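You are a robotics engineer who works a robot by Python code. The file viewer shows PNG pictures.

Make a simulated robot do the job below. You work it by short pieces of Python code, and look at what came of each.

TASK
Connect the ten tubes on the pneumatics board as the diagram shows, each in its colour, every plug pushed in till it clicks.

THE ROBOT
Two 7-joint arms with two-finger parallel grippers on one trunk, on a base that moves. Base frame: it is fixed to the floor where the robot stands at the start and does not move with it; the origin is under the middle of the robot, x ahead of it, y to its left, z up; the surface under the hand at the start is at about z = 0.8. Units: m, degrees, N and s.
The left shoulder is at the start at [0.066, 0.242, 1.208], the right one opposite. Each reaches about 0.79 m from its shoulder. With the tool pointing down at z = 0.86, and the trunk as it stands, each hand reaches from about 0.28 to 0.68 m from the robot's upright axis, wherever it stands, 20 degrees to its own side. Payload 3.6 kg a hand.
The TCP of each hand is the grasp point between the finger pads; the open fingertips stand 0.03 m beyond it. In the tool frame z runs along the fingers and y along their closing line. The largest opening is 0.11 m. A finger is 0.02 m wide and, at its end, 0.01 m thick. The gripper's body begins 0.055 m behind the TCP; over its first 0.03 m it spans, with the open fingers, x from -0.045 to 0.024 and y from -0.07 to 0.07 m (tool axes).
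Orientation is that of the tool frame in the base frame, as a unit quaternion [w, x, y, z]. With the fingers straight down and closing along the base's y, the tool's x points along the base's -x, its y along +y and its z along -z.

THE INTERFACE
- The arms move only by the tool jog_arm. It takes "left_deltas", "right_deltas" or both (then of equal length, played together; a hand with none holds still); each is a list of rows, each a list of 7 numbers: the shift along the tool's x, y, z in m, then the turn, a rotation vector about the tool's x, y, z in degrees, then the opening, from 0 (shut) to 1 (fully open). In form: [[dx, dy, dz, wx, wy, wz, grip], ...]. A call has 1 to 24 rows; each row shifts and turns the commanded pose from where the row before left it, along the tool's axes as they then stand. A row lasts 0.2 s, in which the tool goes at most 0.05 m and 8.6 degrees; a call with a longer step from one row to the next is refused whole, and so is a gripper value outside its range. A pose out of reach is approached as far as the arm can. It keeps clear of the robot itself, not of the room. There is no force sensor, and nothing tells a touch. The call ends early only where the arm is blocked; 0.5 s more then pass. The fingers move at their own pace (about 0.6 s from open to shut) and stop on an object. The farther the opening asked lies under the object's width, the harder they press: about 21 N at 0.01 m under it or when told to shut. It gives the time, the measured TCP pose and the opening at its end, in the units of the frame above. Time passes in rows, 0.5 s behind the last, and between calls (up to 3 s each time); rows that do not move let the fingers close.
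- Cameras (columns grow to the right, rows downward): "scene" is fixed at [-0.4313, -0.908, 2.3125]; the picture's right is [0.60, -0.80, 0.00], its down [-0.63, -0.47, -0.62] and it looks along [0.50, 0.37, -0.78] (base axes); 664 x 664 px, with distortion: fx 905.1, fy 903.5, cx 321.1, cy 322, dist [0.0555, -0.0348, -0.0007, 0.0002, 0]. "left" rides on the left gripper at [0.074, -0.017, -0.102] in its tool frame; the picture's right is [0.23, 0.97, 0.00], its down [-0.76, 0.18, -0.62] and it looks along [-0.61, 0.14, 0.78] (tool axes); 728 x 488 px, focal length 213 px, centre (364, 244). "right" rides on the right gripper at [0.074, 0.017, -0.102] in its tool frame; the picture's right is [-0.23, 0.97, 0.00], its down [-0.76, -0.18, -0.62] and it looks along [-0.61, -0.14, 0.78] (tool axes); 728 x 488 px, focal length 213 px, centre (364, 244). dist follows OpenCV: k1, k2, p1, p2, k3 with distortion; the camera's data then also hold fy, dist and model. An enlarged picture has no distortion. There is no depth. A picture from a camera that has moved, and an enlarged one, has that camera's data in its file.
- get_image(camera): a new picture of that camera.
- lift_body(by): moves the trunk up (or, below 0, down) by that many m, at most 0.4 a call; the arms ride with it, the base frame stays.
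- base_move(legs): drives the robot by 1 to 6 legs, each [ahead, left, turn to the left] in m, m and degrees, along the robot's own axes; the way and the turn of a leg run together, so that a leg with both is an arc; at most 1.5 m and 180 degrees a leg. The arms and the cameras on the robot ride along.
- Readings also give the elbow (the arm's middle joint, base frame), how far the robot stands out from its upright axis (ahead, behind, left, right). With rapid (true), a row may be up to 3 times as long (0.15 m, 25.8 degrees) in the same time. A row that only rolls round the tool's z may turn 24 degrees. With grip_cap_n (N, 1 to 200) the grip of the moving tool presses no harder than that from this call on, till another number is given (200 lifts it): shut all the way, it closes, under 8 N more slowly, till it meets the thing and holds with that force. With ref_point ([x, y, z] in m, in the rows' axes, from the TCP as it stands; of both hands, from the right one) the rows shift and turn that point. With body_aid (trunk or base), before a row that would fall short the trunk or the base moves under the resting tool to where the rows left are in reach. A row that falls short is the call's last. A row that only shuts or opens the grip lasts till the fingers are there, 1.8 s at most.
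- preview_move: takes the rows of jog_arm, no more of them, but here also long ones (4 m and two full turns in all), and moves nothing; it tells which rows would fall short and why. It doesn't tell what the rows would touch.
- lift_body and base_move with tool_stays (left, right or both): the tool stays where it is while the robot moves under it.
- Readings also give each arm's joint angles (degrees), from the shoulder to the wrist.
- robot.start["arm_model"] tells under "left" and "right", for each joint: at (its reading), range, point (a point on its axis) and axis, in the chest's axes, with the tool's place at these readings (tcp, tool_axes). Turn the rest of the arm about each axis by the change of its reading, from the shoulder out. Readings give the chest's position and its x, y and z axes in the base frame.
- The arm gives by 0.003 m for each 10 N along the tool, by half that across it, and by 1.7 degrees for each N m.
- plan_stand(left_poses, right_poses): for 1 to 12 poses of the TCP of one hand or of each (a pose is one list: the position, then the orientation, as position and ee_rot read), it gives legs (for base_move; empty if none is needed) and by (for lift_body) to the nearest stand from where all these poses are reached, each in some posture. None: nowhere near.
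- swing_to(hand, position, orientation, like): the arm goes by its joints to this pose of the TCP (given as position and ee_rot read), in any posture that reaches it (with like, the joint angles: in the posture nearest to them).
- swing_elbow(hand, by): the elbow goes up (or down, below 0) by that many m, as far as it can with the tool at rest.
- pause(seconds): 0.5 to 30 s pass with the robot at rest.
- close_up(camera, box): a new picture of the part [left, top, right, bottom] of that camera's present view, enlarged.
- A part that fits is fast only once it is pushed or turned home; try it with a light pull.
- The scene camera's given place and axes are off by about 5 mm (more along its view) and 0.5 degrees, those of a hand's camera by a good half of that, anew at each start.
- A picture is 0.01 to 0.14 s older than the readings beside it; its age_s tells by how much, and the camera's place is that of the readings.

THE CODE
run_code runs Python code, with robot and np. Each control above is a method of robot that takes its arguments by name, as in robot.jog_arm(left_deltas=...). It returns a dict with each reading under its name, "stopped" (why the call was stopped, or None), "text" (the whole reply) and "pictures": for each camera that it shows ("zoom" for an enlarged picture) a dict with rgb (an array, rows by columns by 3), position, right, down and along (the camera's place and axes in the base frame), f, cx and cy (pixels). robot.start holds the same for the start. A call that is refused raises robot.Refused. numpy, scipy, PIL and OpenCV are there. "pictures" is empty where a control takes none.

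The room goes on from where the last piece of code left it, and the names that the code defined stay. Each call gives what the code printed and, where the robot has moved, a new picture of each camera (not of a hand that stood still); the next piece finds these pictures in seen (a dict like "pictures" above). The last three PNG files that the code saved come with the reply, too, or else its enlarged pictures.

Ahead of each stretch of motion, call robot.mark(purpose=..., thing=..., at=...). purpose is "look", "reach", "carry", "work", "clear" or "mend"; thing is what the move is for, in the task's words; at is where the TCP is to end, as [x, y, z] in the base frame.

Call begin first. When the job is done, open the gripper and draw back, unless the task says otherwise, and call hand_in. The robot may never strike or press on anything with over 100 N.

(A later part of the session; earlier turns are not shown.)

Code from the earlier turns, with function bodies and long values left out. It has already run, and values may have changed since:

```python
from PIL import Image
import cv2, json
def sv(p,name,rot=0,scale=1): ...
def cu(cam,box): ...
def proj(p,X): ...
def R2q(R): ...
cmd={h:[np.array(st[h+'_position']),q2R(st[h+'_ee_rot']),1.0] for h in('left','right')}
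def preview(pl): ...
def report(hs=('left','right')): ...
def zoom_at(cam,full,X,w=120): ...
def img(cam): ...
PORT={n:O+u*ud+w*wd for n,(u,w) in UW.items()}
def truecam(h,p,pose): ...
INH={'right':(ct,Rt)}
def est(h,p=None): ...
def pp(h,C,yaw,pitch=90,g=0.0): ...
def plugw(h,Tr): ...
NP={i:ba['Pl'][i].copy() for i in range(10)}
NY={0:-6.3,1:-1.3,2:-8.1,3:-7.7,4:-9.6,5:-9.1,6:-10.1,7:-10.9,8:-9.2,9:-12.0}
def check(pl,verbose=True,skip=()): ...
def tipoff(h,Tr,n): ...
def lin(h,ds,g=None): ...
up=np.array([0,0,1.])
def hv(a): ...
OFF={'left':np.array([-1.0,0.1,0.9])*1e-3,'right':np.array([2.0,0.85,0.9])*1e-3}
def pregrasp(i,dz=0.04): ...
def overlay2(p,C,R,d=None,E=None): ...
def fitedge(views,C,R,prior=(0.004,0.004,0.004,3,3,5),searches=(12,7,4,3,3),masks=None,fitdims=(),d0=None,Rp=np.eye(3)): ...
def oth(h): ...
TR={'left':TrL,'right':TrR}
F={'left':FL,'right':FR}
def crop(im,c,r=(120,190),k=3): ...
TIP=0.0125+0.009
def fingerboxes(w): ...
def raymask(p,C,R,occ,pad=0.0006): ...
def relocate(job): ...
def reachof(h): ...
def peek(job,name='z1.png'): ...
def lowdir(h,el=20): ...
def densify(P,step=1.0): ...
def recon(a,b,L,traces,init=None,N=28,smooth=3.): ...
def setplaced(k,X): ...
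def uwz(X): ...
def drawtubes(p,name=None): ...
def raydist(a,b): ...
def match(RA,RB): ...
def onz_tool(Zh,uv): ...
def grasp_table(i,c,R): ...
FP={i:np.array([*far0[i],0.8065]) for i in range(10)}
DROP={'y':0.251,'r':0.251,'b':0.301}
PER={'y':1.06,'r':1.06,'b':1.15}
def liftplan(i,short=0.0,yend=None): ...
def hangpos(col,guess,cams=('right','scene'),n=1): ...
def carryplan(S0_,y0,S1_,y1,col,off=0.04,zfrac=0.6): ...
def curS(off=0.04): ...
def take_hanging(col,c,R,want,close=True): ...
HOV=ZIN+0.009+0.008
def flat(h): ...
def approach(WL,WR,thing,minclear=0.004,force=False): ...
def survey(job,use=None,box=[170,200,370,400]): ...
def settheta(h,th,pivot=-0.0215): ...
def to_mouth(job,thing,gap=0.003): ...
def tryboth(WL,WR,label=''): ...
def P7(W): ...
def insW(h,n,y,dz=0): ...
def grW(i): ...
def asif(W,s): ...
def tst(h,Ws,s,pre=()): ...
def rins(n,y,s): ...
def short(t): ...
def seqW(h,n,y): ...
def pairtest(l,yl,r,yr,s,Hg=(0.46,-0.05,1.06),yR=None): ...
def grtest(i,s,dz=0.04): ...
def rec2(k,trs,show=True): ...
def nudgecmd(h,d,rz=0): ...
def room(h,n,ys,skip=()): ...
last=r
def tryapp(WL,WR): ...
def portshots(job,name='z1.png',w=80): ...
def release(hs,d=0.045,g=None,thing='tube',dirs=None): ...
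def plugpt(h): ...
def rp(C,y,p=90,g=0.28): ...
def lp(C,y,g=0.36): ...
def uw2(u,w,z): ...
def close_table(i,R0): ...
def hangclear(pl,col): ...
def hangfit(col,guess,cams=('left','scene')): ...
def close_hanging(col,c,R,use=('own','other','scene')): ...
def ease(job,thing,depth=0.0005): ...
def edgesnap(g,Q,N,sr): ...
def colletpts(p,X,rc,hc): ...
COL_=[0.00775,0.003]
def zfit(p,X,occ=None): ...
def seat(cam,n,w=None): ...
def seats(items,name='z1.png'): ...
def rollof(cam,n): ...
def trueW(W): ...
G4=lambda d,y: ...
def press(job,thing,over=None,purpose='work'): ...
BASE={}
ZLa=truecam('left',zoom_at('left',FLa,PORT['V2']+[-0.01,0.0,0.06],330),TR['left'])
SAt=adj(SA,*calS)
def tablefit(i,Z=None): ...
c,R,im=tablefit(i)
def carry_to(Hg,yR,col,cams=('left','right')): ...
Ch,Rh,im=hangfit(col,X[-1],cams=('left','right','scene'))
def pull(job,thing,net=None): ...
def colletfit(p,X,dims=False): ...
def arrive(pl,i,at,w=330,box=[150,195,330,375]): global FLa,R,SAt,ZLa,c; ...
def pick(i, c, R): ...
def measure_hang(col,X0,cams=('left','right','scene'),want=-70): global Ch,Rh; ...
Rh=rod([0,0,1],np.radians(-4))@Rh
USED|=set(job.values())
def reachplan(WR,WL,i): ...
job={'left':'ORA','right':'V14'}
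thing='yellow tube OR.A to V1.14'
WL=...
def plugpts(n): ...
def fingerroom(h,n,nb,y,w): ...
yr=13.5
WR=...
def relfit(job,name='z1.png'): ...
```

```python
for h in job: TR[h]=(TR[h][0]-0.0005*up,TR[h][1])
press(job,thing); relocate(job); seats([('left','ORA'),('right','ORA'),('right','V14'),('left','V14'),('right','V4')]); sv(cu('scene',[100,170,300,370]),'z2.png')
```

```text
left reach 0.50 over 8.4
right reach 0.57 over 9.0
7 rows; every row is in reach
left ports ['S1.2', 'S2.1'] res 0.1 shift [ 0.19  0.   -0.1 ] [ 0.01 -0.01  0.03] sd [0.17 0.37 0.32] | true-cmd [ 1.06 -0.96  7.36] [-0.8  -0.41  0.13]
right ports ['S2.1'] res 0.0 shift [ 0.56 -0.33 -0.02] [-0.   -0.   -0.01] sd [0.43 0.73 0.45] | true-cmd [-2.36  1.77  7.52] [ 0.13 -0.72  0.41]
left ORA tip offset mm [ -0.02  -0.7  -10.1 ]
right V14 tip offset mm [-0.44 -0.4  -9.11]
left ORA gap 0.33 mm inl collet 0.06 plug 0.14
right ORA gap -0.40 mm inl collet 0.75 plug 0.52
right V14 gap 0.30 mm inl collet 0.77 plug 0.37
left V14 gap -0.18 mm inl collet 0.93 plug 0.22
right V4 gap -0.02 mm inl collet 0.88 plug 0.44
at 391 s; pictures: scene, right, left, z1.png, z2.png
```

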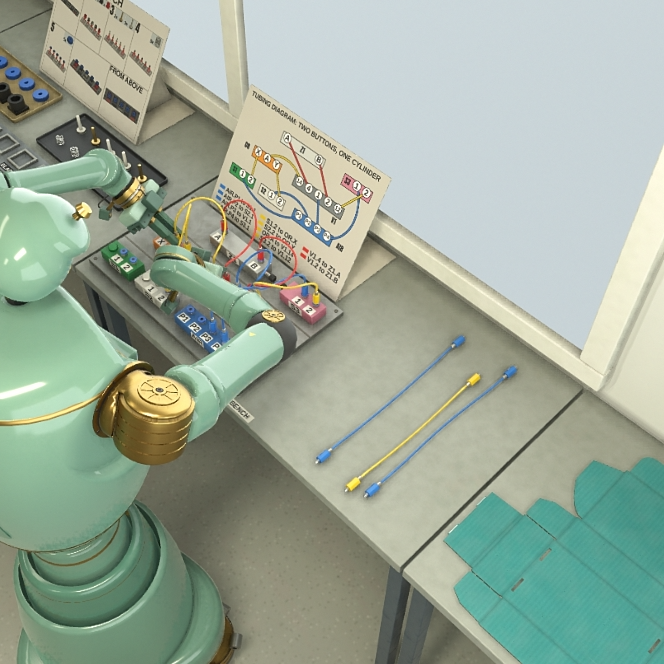

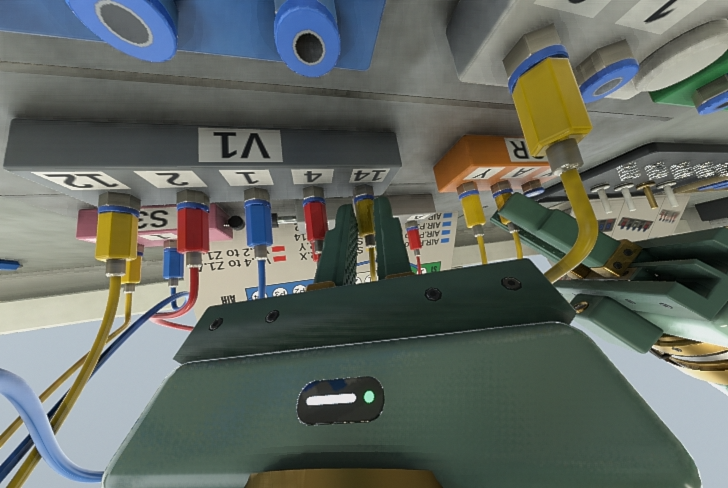

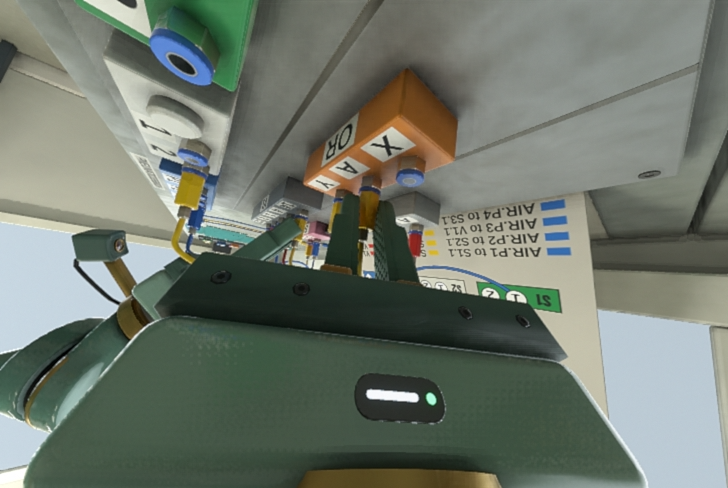

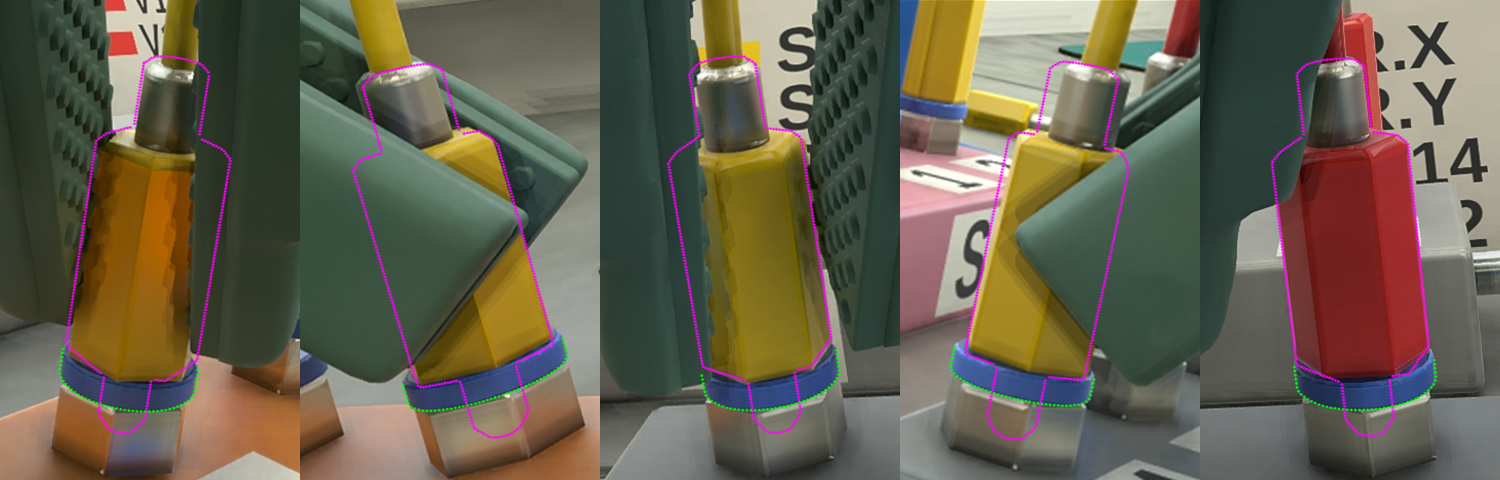

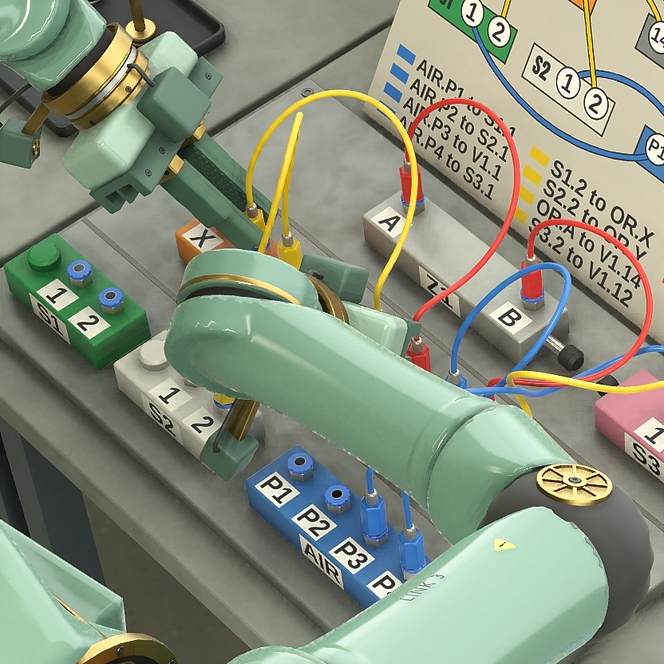

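```python
BASE['right']=max(BASE['right'],-0.0003); print(BASE)
pull(job,thing); relocate(job); seats([('left','ORA'),('right','ORA'),('right','V14'),('left','V14')])
```

```text
{'right': -0.0003, 'left': np.float64(0.0002917315664737741)}
left gave 7.1, rising 9.2
right gave 7.8, rising 10.2
3 rows; every row is in reach
left ports ['S1.2', 'S2.1'] res 0.1 shift [0.26 0.14 0.26] [-0.02  0.01  0.02] sd [0.17 0.36 0.33] | true-cmd [ 1.82 -1.81 -1.37] [-0.35  0.04 -0.01]
right ports ['S2.1'] res 0.0 shift [ 1.08 -0.56 -0.02] [-0.   -0.01 -0.01] sd [0.44 0.77 0.48] | true-cmd [-0.41  2.34 -2.44] [-0.06  0.6   0.48]
left ORA tip offset mm [ 0.08 -0.29 -9.76]
right V14 tip offset mm [-0.4  -0.17 -9.34]
left ORA gap -0.51 mm inl collet 0.02 plug 0.42
right ORA gap -0.42 mm inl collet 0.64 plug 0.57
right V14 gap 0.25 mm inl collet 0.74 plug 0.27
left V14 gap -0.20 mm inl collet 0.92 plug 0.22
at 392 s; pictures: scene, z1.png
```

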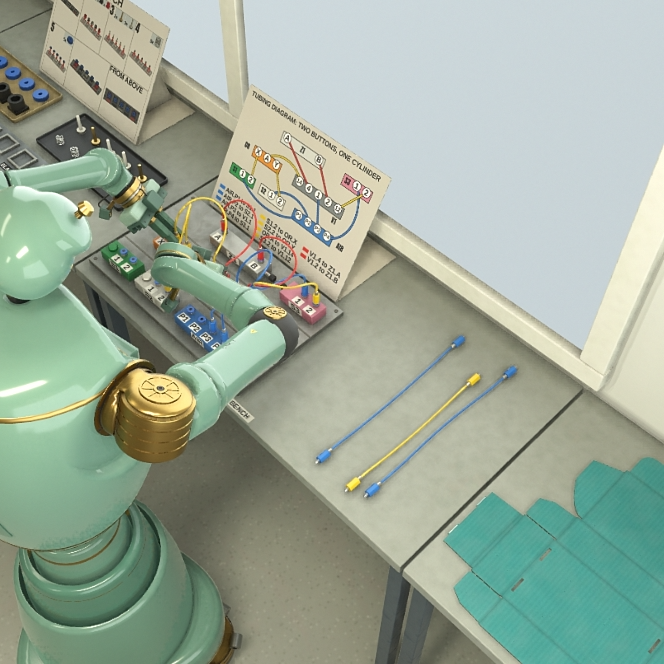

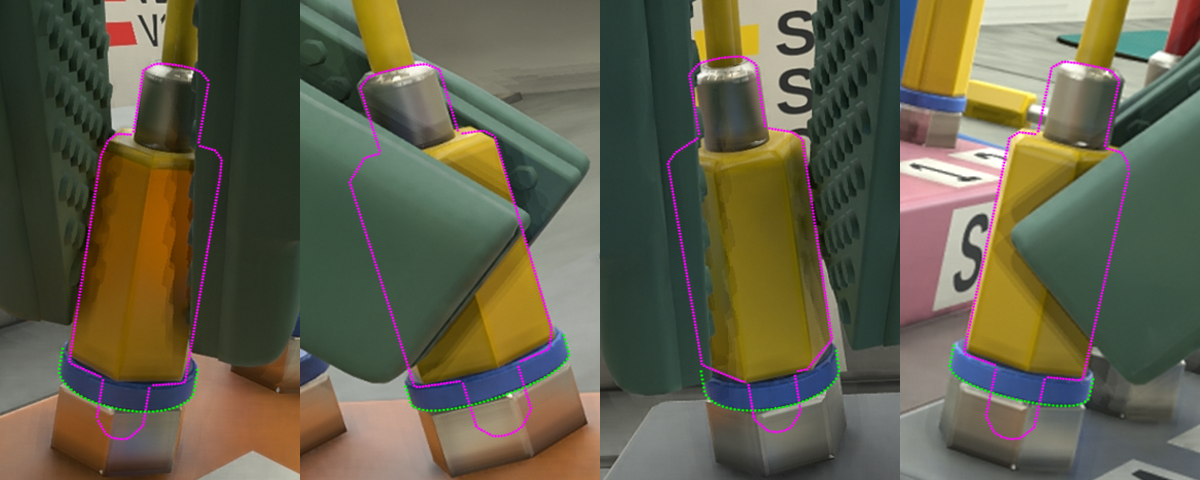

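```python
o=check({h:lin(h,[lowdir(h)*0.045*k for k in(0,.25,.7,1)],0.18) for h in cmd})
USED|=set(job.values()); release(['left','right'],g={'right':0.178,'left':0.205},thing=thing)
relocate({}); seats([('left','ORA'),('right','ORA'),('right','V14'),('right','Y'),('right','V4')]); sv(cu('scene',[100,170,300,370]),'z2.png')
```

```text
hand-hand [101, 115, 139, 155]
  left tubes 20 30 49 62
  left wrist dist 0.501..0.508
  right tubes 1R1 8R1 12R1 18
  right wrist dist 0.449..0.489
4 rows; every row is in reach
left ports ['S1.1', 'S1.2', 'X', 'S2.1'] res 0.4 shift [-0.55 -0.32  0.36] [-0.02  0.03  0.01] sd [0.07 0.12 0.1 ] | true-cmd [-0.37 -1.78  2.12] [-0.26  0.08 -0.52]
right ports ['S2.1', 'S1.2', 'S1.1'] res 0.2 shift [ 0.64 -0.35 -0.1 ] [ 0.01 -0.01 -0.04] sd [0.42 0.38 0.35] | true-cmd [ 0.77  3.81 -0.32] [-0.06 -0.14  0.62]
left ORA gap 0.14 mm inl collet 0.60 plug 0.83
right ORA gap 0.06 mm inl collet 0.85 plug 0.52
right V14 gap 0.32 mm inl collet 0.93 plug 0.37
right Y gap 0.14 mm inl collet 0.78 plug 0.78
right V4 gap -0.22 mm inl collet 0.90 plug 1.00
at 393 s; pictures: scene, right, left, z1.png, z2.png
```

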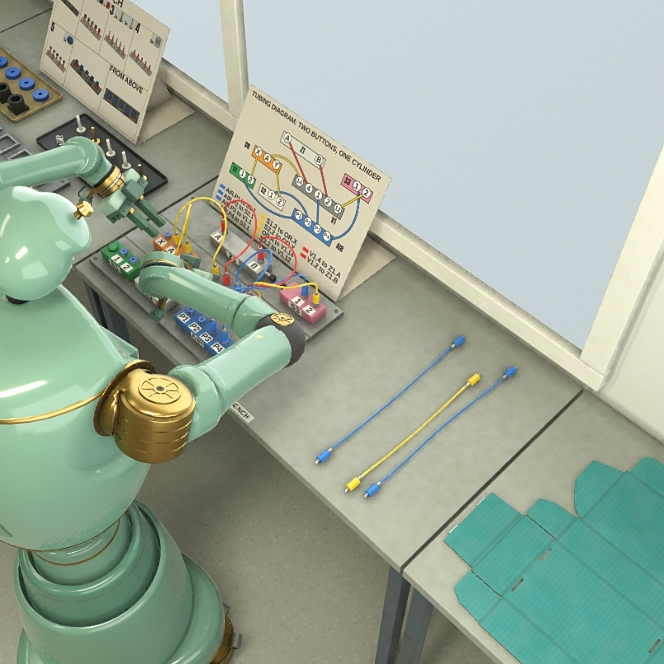

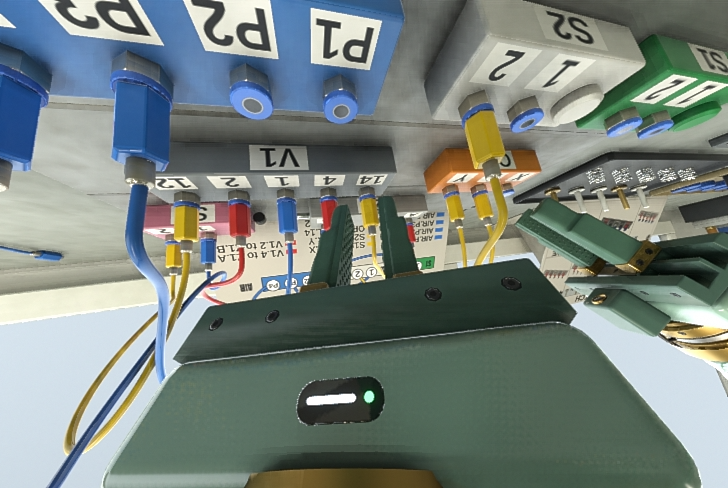

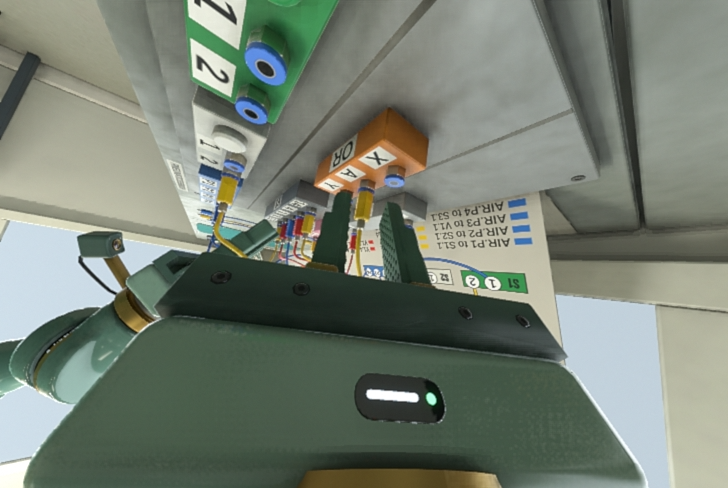

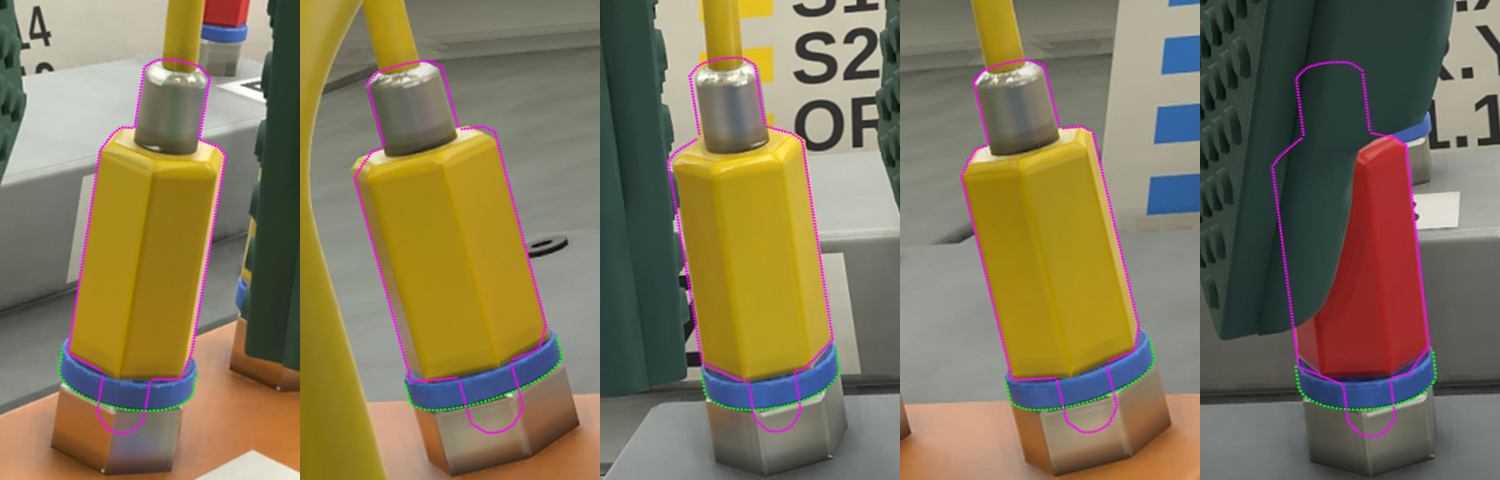

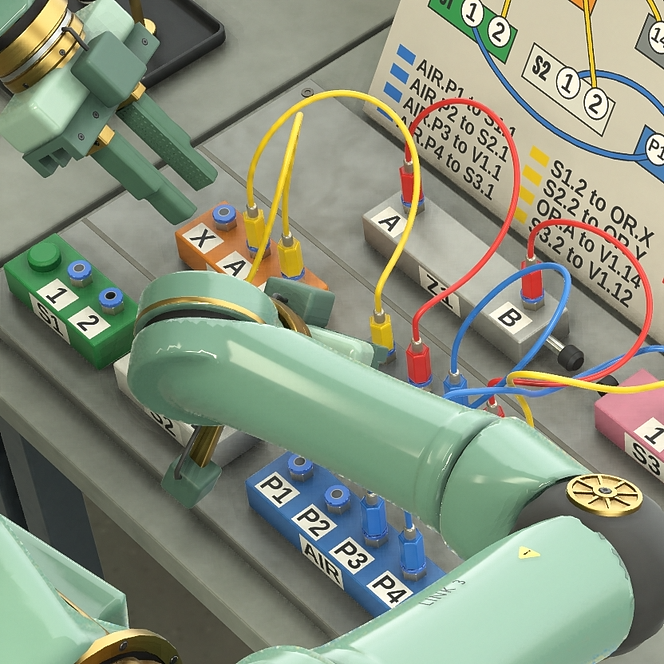

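```python
setplaced('Y3',np.array([uw2(*q) for q in[(-166,100,34),(-164,104,75),(-150,125,112),(-120,160,122),(-85,175,100),(-60,155,72),(-48,125,60),(-40,104,55),(-38,100,34)]]))
OFF['right']=np.array([0.0,0.002,0.0]); OFF['left']=np.array([0.0008,-0.001,0.0008])
print(plugpt('right'),plugpt('left'))
i=7; col='b'; Hg=np.array([0.405,0.04,1.07])
WR=[rp([0.42,0.003,0.975],11,87),rp([0.39,-0.08,1.05],3,68),rp([0.335,-0.30,1.0],-7,30),pregrasp(i,0.04)]
WL=[lp([0.47,0.2,0.95],-70),lp([0.42,0.17,1.04],-65),lp(Hg-0.06*hv(-62)+0.008*up,-62)]
pl,ok=reachplan(WR,WL,i)
if ok: arrive(pl,i,PORT['Y']+[0.0,-0.03,0.06],w=360,box=[120,175,300,355])
```

```text
[0.4429 0.0131 0.8825] [0.4902 0.1908 0.8805]
 hand-hand [158, 168, 184, 212, 243, 270, 299, 332, 362, 393, 425, 455, 482, 508, 533, 558, 577, 583]
  left tubes 32 37 43 48 55 63 71 79 89 100 102 104 104 104 105 107 108 109
  left wrist dist 0.315..0.499
  right tubes 26 41 61 62 52 53 51 59 90 121 136 160 186 217 248 282 308 317
  right wrist dist 0.385..0.546
20 rows; every row is in reach
18 rows; every row is in reach
t 398.1 rows 18
right P [ 0.2972 -0.5236  0.868 ] meas-cmd mm [1.98 3.01 0.31] rot [-0.18 -0.1   0.22] w 0.0307 q [  71   55  -90   61  160 -146   75]
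left P [0.3686 0.1075 1.0976] meas-cmd mm [-0.09 -0.29  0.41] rot [-0.2  -0.09 -0.48] w 0.04 q [ 79  66 -63 128 113 -71  16]
left ports ['P1', 'P2'] res 0.1 shift [ 0.36 -0.17  0.2 ] [-0.02 -0.02  0.02] sd [0.48 0.59 0.71] | true-cmd [ 0.72 -0.73  0.87] [-0.18 -0.1  -0.47]
plug [ 0.2772 -0.5208  0.8069] was [ 0.277  -0.5211  0.8062] yaw -11.2 inl 0.76 sd z 0.31
at 398 s; pictures: scene, right, left, z1.png, z2.png, z3.png
```

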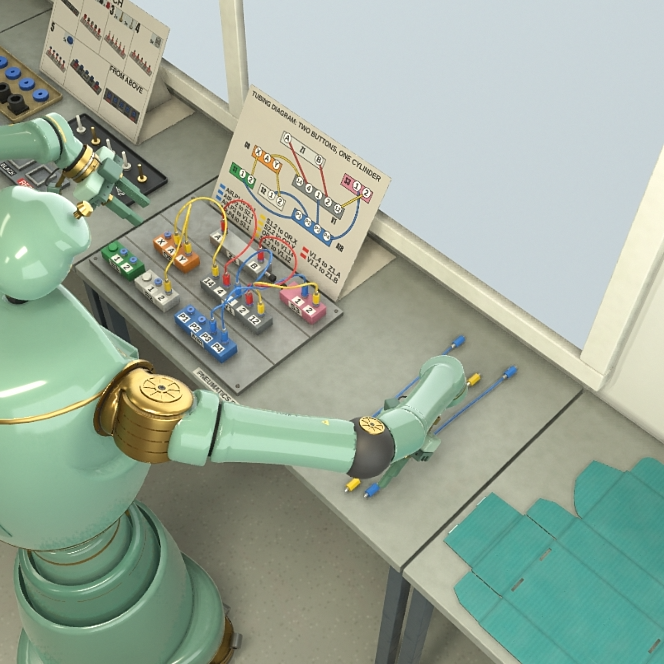

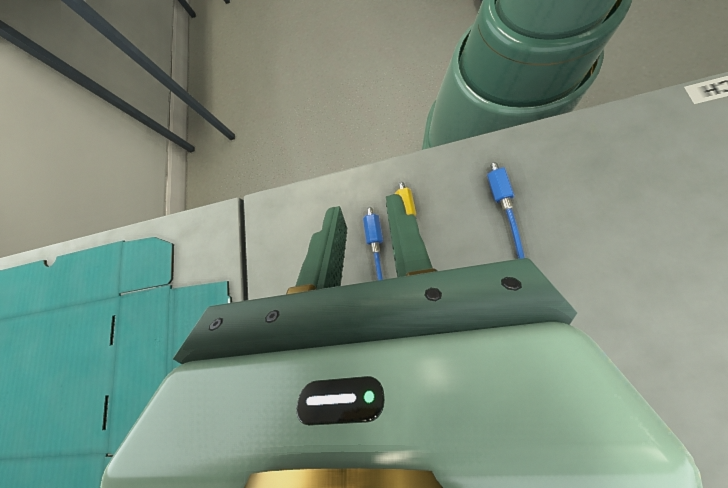

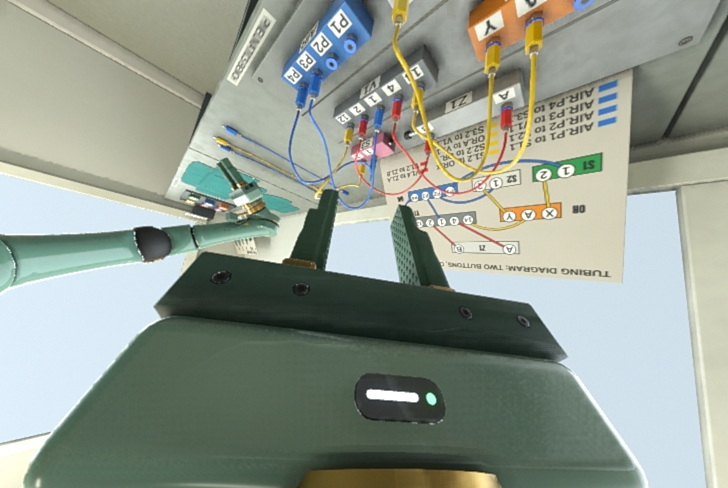

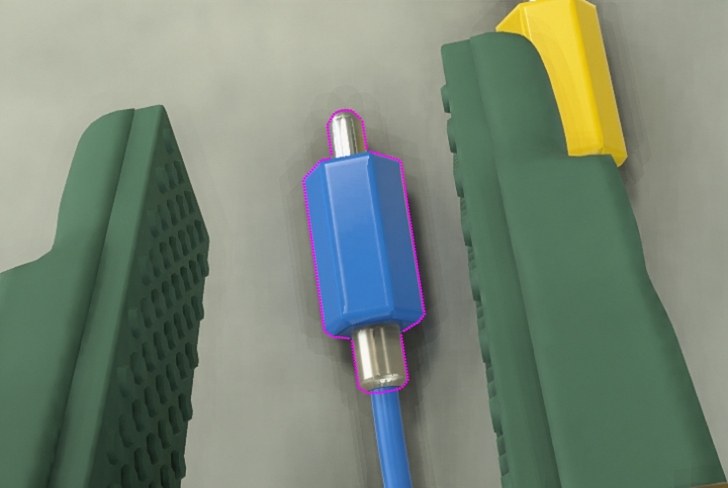

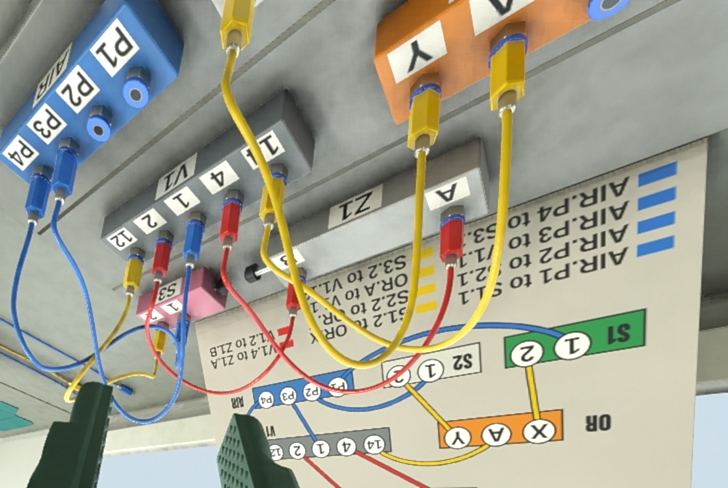

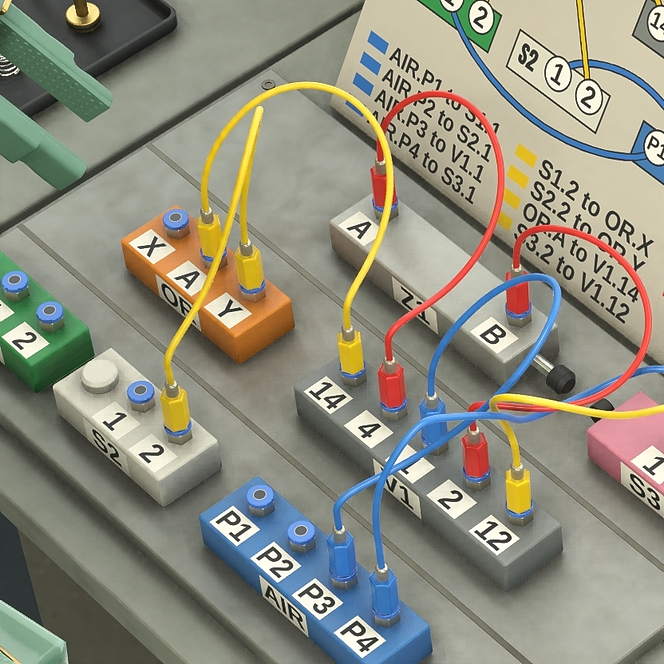

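```python
import inspect
names=[k for k,v in globals().items() if callable(v) and getattr(v,'__module__',None) in ('__main__',None,'builtins') or (inspect.isfunction(v))]
rec2('Y3',[(SAt,[(207,208),(206,170),(222,130),(260,97),(305,86),(350,100),(380,135),(390,185),(384,230),(362,275),(347,305),(347,325)]),(ZLa,[(507,110),(503,180),(497,260),(482,315),(455,343),(420,348),(375,335),(330,305),(290,277),(266,258),(268,225)])])
drawtubes(SAt,'z1.png'); drawtubes(ZLa,'z2.png'); sv(img('scene'),'z3.png')
print(cmd, INH, DROP, PER, HOV, Hg, NP, FP, NY)
```

```text
cost 54.6
Y3 matched length 0.288
[[-166, 100, 34], [-165, 103, 56], [-164, 108, 76], [-162, 122, 93], [-157, 140, 102], [-149, 160, 105], [-131, 167, 112], [-113, 177, 105], [-95, 178, 94], [-78, 170, 83], [-65, 158, 71], [-53, 141, 64], [-44, 122, 60], [-37, 102, 55], [-38, 100, 34]]
{'left': [array([0.3687, 0.1078, 1.0972]), array([[-0.3489,  0.8829,  0.3141],
       [ 0.6562,  0.4695, -0.5908],
       [-0.6691,  0.    , -0.7431]]), 0.36], 'right': [array([ 0.2952, -0.5266,  0.8677]), array([[-0.6312,  0.1891, -0.7522],
       [ 0.1215,  0.982 ,  0.1449],
       [ 0.766 , -0.    , -0.6428]]), 0.28]} {'right': (array([-0.0045,  0.    ,  0.028 ]), array([[ 0.    , -0.766 ,  0.6428],
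       [ 1.    ,  0.    ,  0.    ],
       [ 0.    ,  0.6428,  0.766 ]])), 'left': (array([0.0017, 0.    , 0.0253]), array([[-0.3716, -0.6436,  0.6691],
       [ 0.866 , -0.5   ,  0.    ],
       [ 0.3346,  0.5795,  0.7431]]))} {'y': 0.251, 'r': 0.251, 'b': 0.301} {'y': 1.06, 'r': 1.06, 'b': 1.15} 0.0295 [0.405 0.04  1.07 ] {0: array([ 0.3228, -0.2314,  0.8062]), 1: array([ 0.3428, -0.2967,  0.8062]), 2: array([ 0.3441, -0.3415,  0.8062]), 3: array([ 0.2806, -0.3712,  0.8062]), 4: array([ 0.2809, -0.4075,  0.8062]), 5: array([ 0.2883, -0.458 ,  0.8062]), 6: array([ 0.2657, -0.4857,  0.8062]), 7: array([ 0.277 , -0.5211,  0.8062]), 8: array([ 0.3252, -0.5786,  0.8062]), 9: array([ 0.2505, -0.6034,  0.8062])} {0: array([ 0.6644, -0.2701,  0.8065]), 1: array([ 0.7368, -0.3064,  0.8065]), 2: array([ 0.6842, -0.391 ,  0.8065]), 3: array([ 0.6707, -0.425 ,  0.8065]), 4: array([ 0.669 , -0.474 ,  0.8065]), 5: array([ 0.6271, -0.5142,  0.8065]), 6: array([ 0.6033, -0.5477,  0.8065]), 7: array([ 0.6631, -0.5978,  0.8065]), 8: array([ 0.6638, -0.6348,  0.8065]), 9: array([ 0.5862, -0.6755,  0.8065])} {0: -6.3, 1: -1.3, 2: -8.1, 3: -7.7, 4: -9.6, 5: -9.1, 6: -10.1, 7: -10.9, 8: -9.2, 9: -12.0}
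at 398 s; pictures: z1.png, z2.png, z3.png
```

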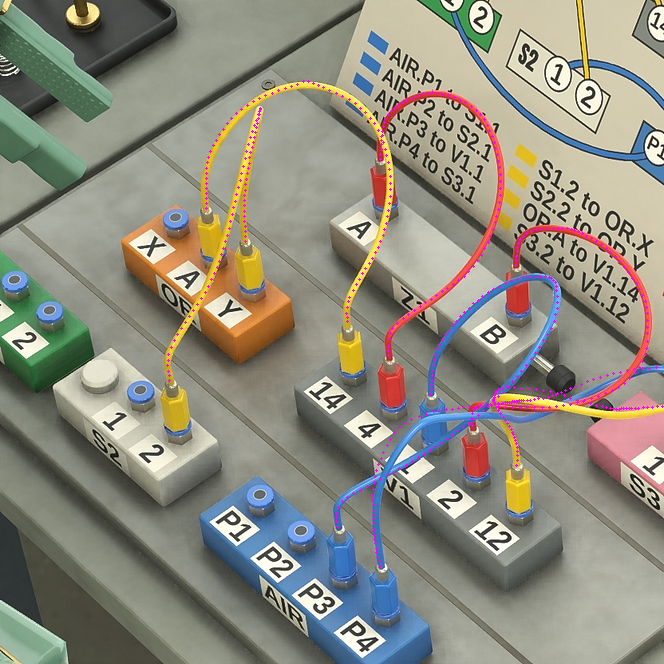

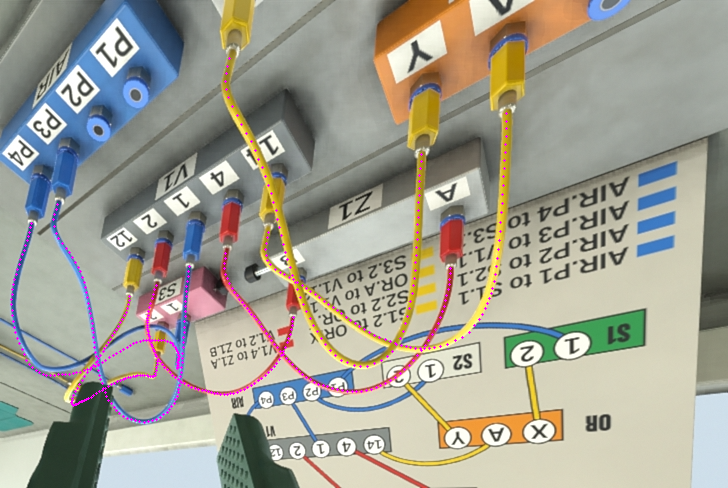

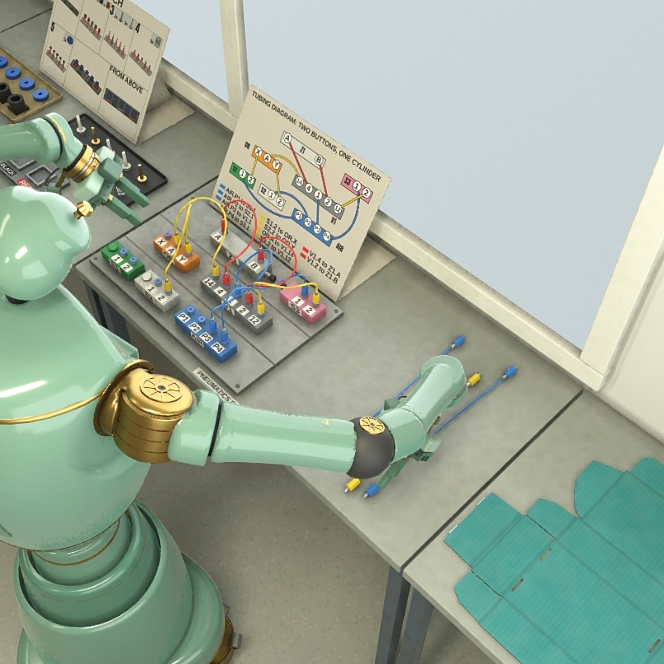

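```python
pick(i,c,R); report()
for h in cmd: F[h]=img(h); TR[h]=est(h,F[h])
for h,n,ys in(('left','S2.1',range(-110,-40,10)),('right','P2',range(-10,50,10))): room(h,n,ys)
```

```text
aim -1.2 mm
4 rows; every row is in reach
open: c [-2.92  1.55 27.88] theta 39.9 side 0.0 roll 0.0 inl 0.76 fingertip below axis 6.8 mm by picture, 6.4 by readings
width 0.0137 lowered 0
 hand-hand [590, 579, 573, 571, 571, 571, 573, 577, 582, 589, 598, 607, 617, 621, 623, 625, 627, 630, 631, 633, 633, 634]
  right tubes 318 315 315 315 317 320 325 329 333 340 350 352 342 337 336 338 341 344 347 350 352 353
  right wrist dist 0.475..0.577
22 rows; every row is in reach
t 404.7 rows 22
right P [ 0.6339 -0.5887  1.1363] meas-cmd mm [ 4.07  4.55 -1.68] rot [-0.34  0.21  0.47] w 0.0137 q [ 91  44 -52  44  81 -82  28]
left P [0.3688 0.1076 1.0977] meas-cmd mm [ 0.11 -0.19  0.51] rot [-0.24 -0.07 -0.39] w 0.04 q [ 79  66 -63 128 113 -71  16]
right P [ 0.6339 -0.5887  1.1363] meas-cmd mm [ 4.07  4.55 -1.68] rot [-0.34  0.21  0.47] w 0.0137 q [ 91  44 -52  44  81 -82  28]
left S2.1 -110 Y2 19
left S2.1 -100 Y2 20
left S2.1 -90 Y2 19
left S2.1 -80 Y2 18
left S2.1 -70 Y2 15
left S2.1 -60 Y2 13
left S2.1 -50 Y2 11
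right P2 -10 B3 15
right P2 0 B4 25 B3 11
right P2 10 B4 13 B3 8
right P2 20 B4 3 B3 5
right P2 30 B4 -3 B3 1
right P2 40 B4 -13 B3 -2
at 405 s; pictures: scene, right, z1.png
```

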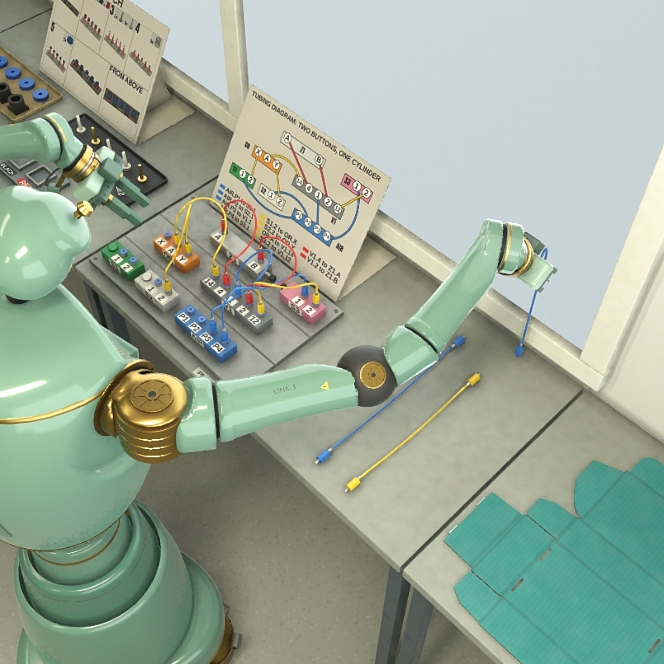

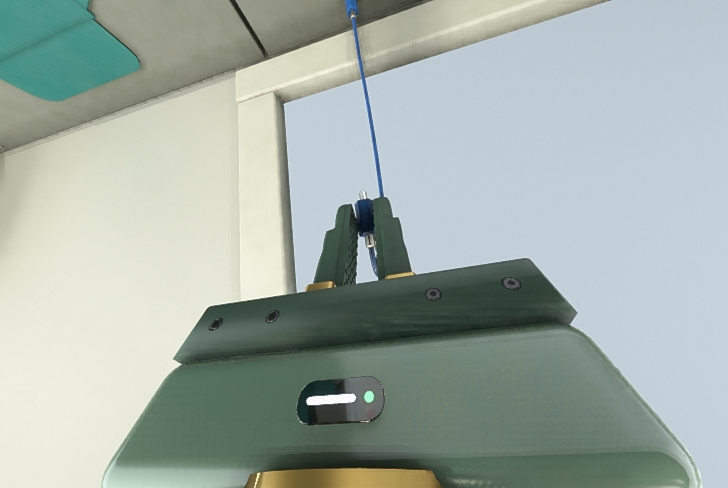

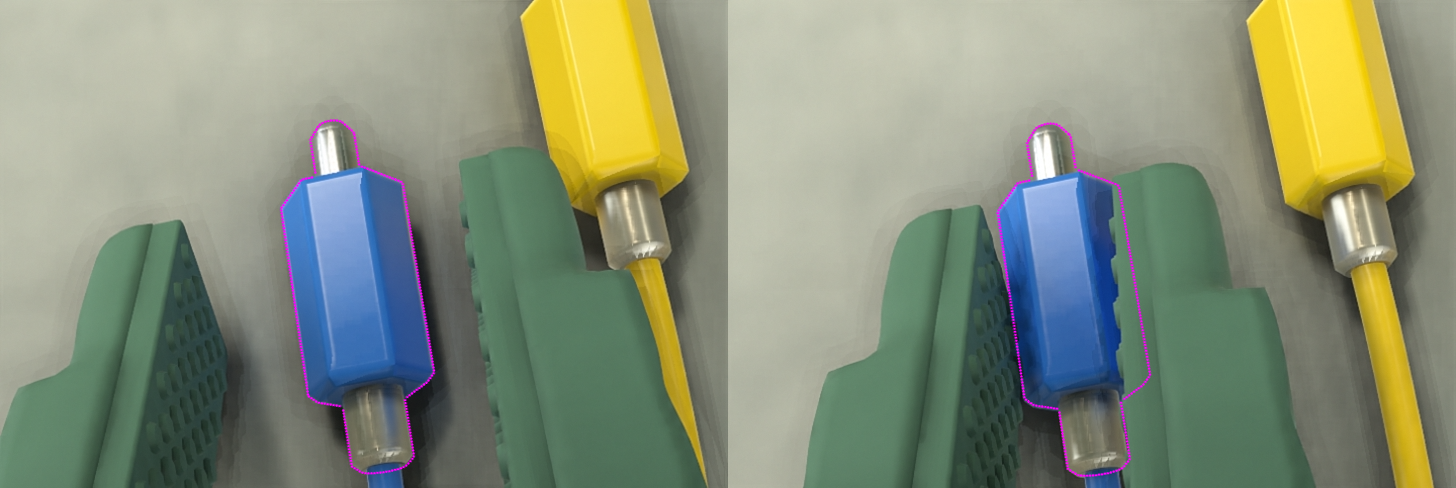

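```python
S0_,y0=curS(); print(S0_,y0)
for yR in (60,70,80):
    pl=carryplan(S0_,y0,np.array(Hg)+DROP['b']*up,yR,'b'); o=check(pl); print(hangclear(pl,'b')); preview(pl)
    print([np.round(x[0],3).tolist() for x in pl['right'][::3]])
```

```text
[ 0.6891 -0.6029  1.1185] -11.228702707783787
n 24 hanging plug clearance [368, 365, 356, 341, 320, 293, 261, 229, 202, 183, 173, 156, 127, 101, 75, 52, 52, 75, 100, 108, 97, 92, 90, 89]
 hand-hand [634, 633, 629, 621, 611, 598, 579, 559, 538, 515, 494, 473, 445, 413, 381, 349, 318, 289, 258, 231, 211, 197, 188, 186]
  right tubes 355 357 359 357 351 345 341 343 351 363 377 389 385 378 371 368 367 368 371 373 377 380 382 382
  right wrist dist 0.477..0.578
0.052517214456048886
24 rows; every row is in reach
[[0.63, -0.593, 1.142], [0.616, -0.567, 1.188], [0.577, -0.489, 1.264], [0.529, -0.391, 1.34], [0.484, -0.291, 1.387], [0.442, -0.19, 1.39], [0.403, -0.089, 1.39], [0.379, -0.026, 1.39]]
n 24 hanging plug clearance [368, 365, 356, 341, 320, 293, 261, 229, 202, 183, 173, 156, 127, 101, 75, 52, 52, 75, 100, 108, 97, 92, 90, 89]
 hand-hand [634, 634, 630, 623, 614, 602, 582, 563, 543, 522, 502, 479, 450, 418, 386, 354, 324, 295, 264, 237, 217, 203, 194, 192]
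  right tubes 355 357 360 357 351 346 342 345 352 364 378 389 386 379 372 368 367 368 371 374 377 380 381 380
  right wrist dist 0.488..0.578
0.0525172144560489
24 rows; every row is in reach
[[0.63, -0.593, 1.142], [0.616, -0.567, 1.188], [0.577, -0.491, 1.264], [0.53, -0.394, 1.34], [0.487, -0.296, 1.387], [0.447, -0.196, 1.39], [0.41, -0.094, 1.39], [0.388, -0.031, 1.39]]
n 24 hanging plug clearance [368, 365, 356, 341, 320, 293, 261, 229, 202, 183, 173, 156, 127, 101, 75, 52, 52, 75, 100, 108, 97, 92, 90, 89]
 hand-hand [634, 634, 630, 624, 616, 605, 585, 567, 549, 529, 510, 483, 454, 423, 391, 360, 329, 300, 270, 243, 222, 208, 200, 197]
  right tubes 355 357 360 358 352 346 343 346 353 365 378 388 388 381 373 368 367 367 370 374 377 380 379 378
  right wrist dist 0.501..0.578
0.052517214456048886
24 rows; every row is in reach
[[0.63, -0.593, 1.142], [0.616, -0.568, 1.188], [0.577, -0.493, 1.264], [0.532, -0.398, 1.34], [0.49, -0.3, 1.387], [0.453, -0.2, 1.39], [0.419, -0.098, 1.39], [0.398, -0.034, 1.39]]
at 406 s; pictures: scene
```

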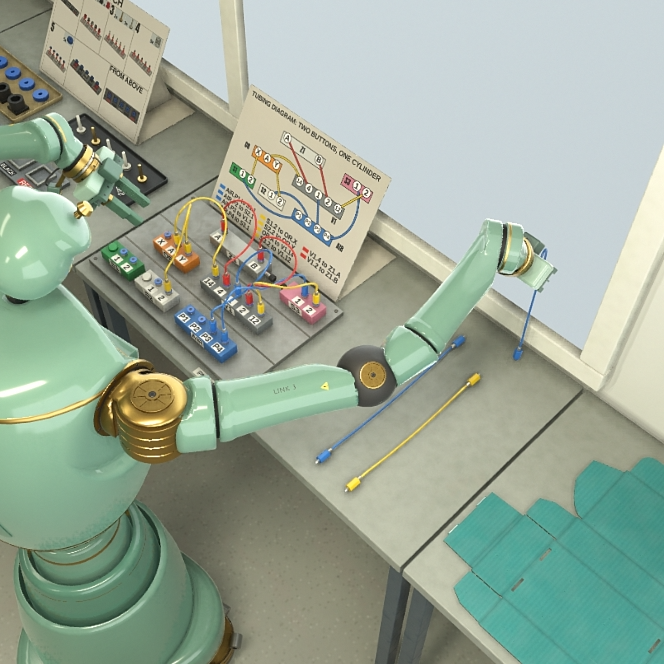

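```python
Hg=np.array(Hg); carry_to(Hg,72,'b'); report()
X=hangpos('b',Hg,('left','scene'),n=3)
```

```text
n 24 hanging plug clearance [368, 365, 356, 341, 320, 293, 261, 229, 202, 183, 173, 156, 127, 101, 75, 52, 52, 75, 100, 108, 97, 92, 90, 89]
 hand-hand [634, 634, 630, 623, 614, 603, 583, 564, 544, 523, 503, 479, 451, 419, 387, 356, 325, 296, 265, 238, 218, 204, 195, 193]
  right tubes 355 357 360 357 351 346 343 345 352 364 378 389 387 380 372 368 367 368 371 374 377 380 380 380
  right wrist dist 0.490..0.578
24 rows; every row is in reach
t 411.4 rows 24
right P [ 0.3839 -0.0166  1.3906] meas-cmd mm [-2.54  2.85  0.12] rot [-0.15 -0.34  0.22] w 0.0137 q [ 117    7  -50   76  136 -116   45]
left P [0.3685 0.1078 1.0978] meas-cmd mm [-0.19  0.01  0.61] rot [-0.24 -0.07 -0.39] w 0.04 q [ 79  66 -63 128 113 -71  16]
right P [ 0.3839 -0.0166  1.3906] meas-cmd mm [-2.54  2.85  0.12] rot [-0.15 -0.34  0.22] w 0.0137 q [ 117    7  -50   76  136 -116   45]
[0.3905 0.0406 1.0736] 1.0
[0.3927 0.0422 1.0728] 0.4
[0.3927 0.0422 1.0728] 0.4
at 413 s; pictures: scene, right, 1903_zoom.png, 1904_zoom.png, 1905_zoom.png
```

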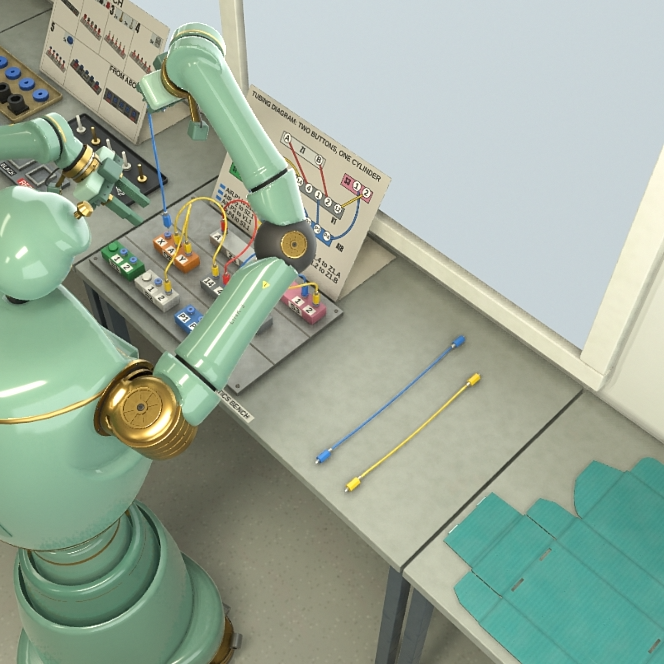

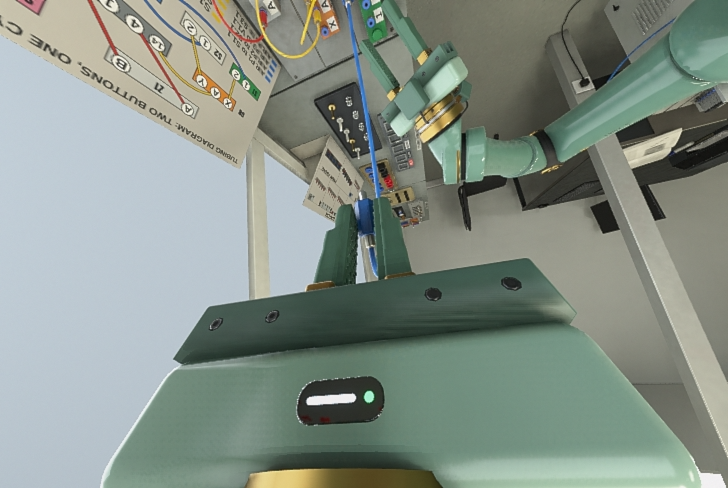

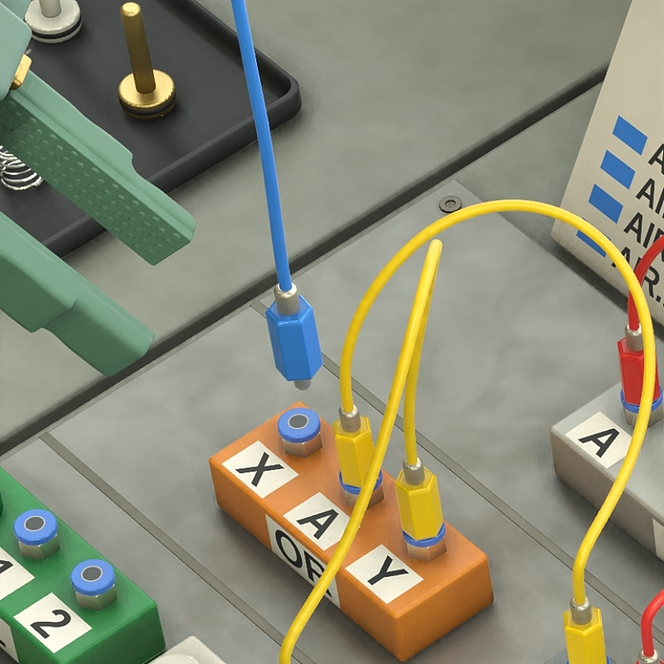

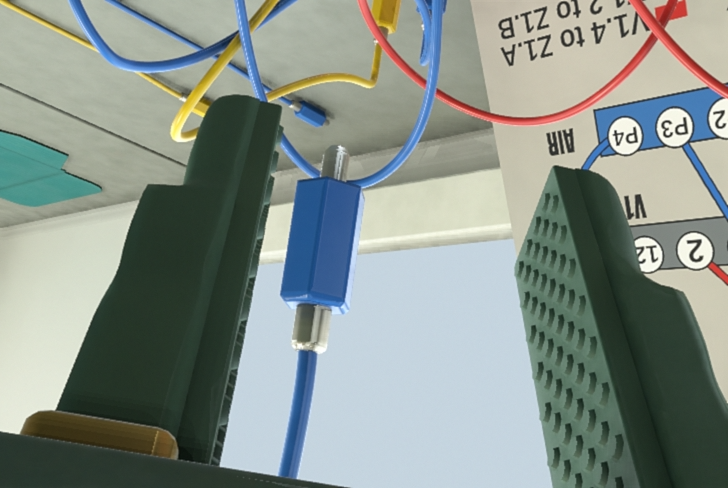

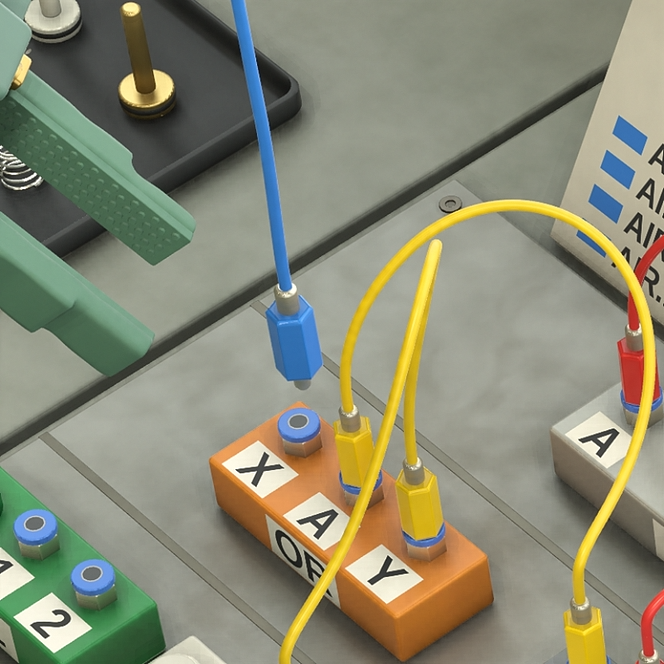

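```python
measure_hang('b',X[-1],cams=('left','scene'),want=-62); print(Ch,Rh[:,2])
```

```text
[0.3928 0.0424 1.0725] 0.2
[0.3927 0.0424 1.0725] 0.2
hang [0.3929 0.0426 1.074 ] axis [-0.0185 -0.0456 -0.9988] ray misses [0.2 0.2] inl 0.39 corner heading 3
grasp heading -57 set 15 deg left, offset 39 mm
[0.3929 0.0426 1.074 ] [-0.0185 -0.0456 -0.9988]
at 413 s; pictures: z1.png
```

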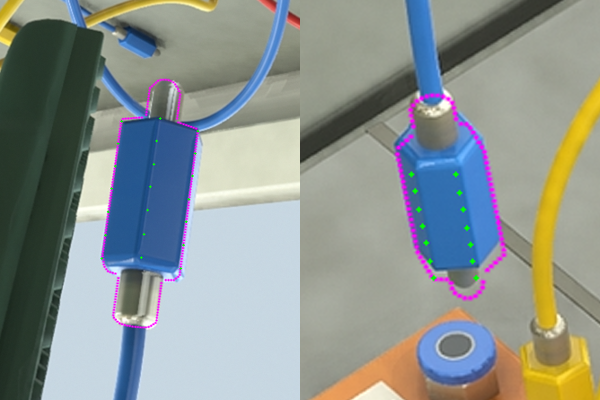

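```python
measure_hang('b',Ch,cams=('left','scene'),want=-62); print(Ch,Rh[:,2])
```

```text
[0.3927 0.0422 1.0728] 0.3
[0.3927 0.0422 1.0728] 0.3
hang [0.3929 0.0427 1.0743] axis [-0.0255 -0.0469 -0.9986] ray misses [0.2 0.2] inl 0.40 corner heading 3
grasp heading -57 set 15 deg left, offset 40 mm
[0.3929 0.0427 1.0743] [-0.0255 -0.0469 -0.9986]
at 413 s; pictures: z1.png
```

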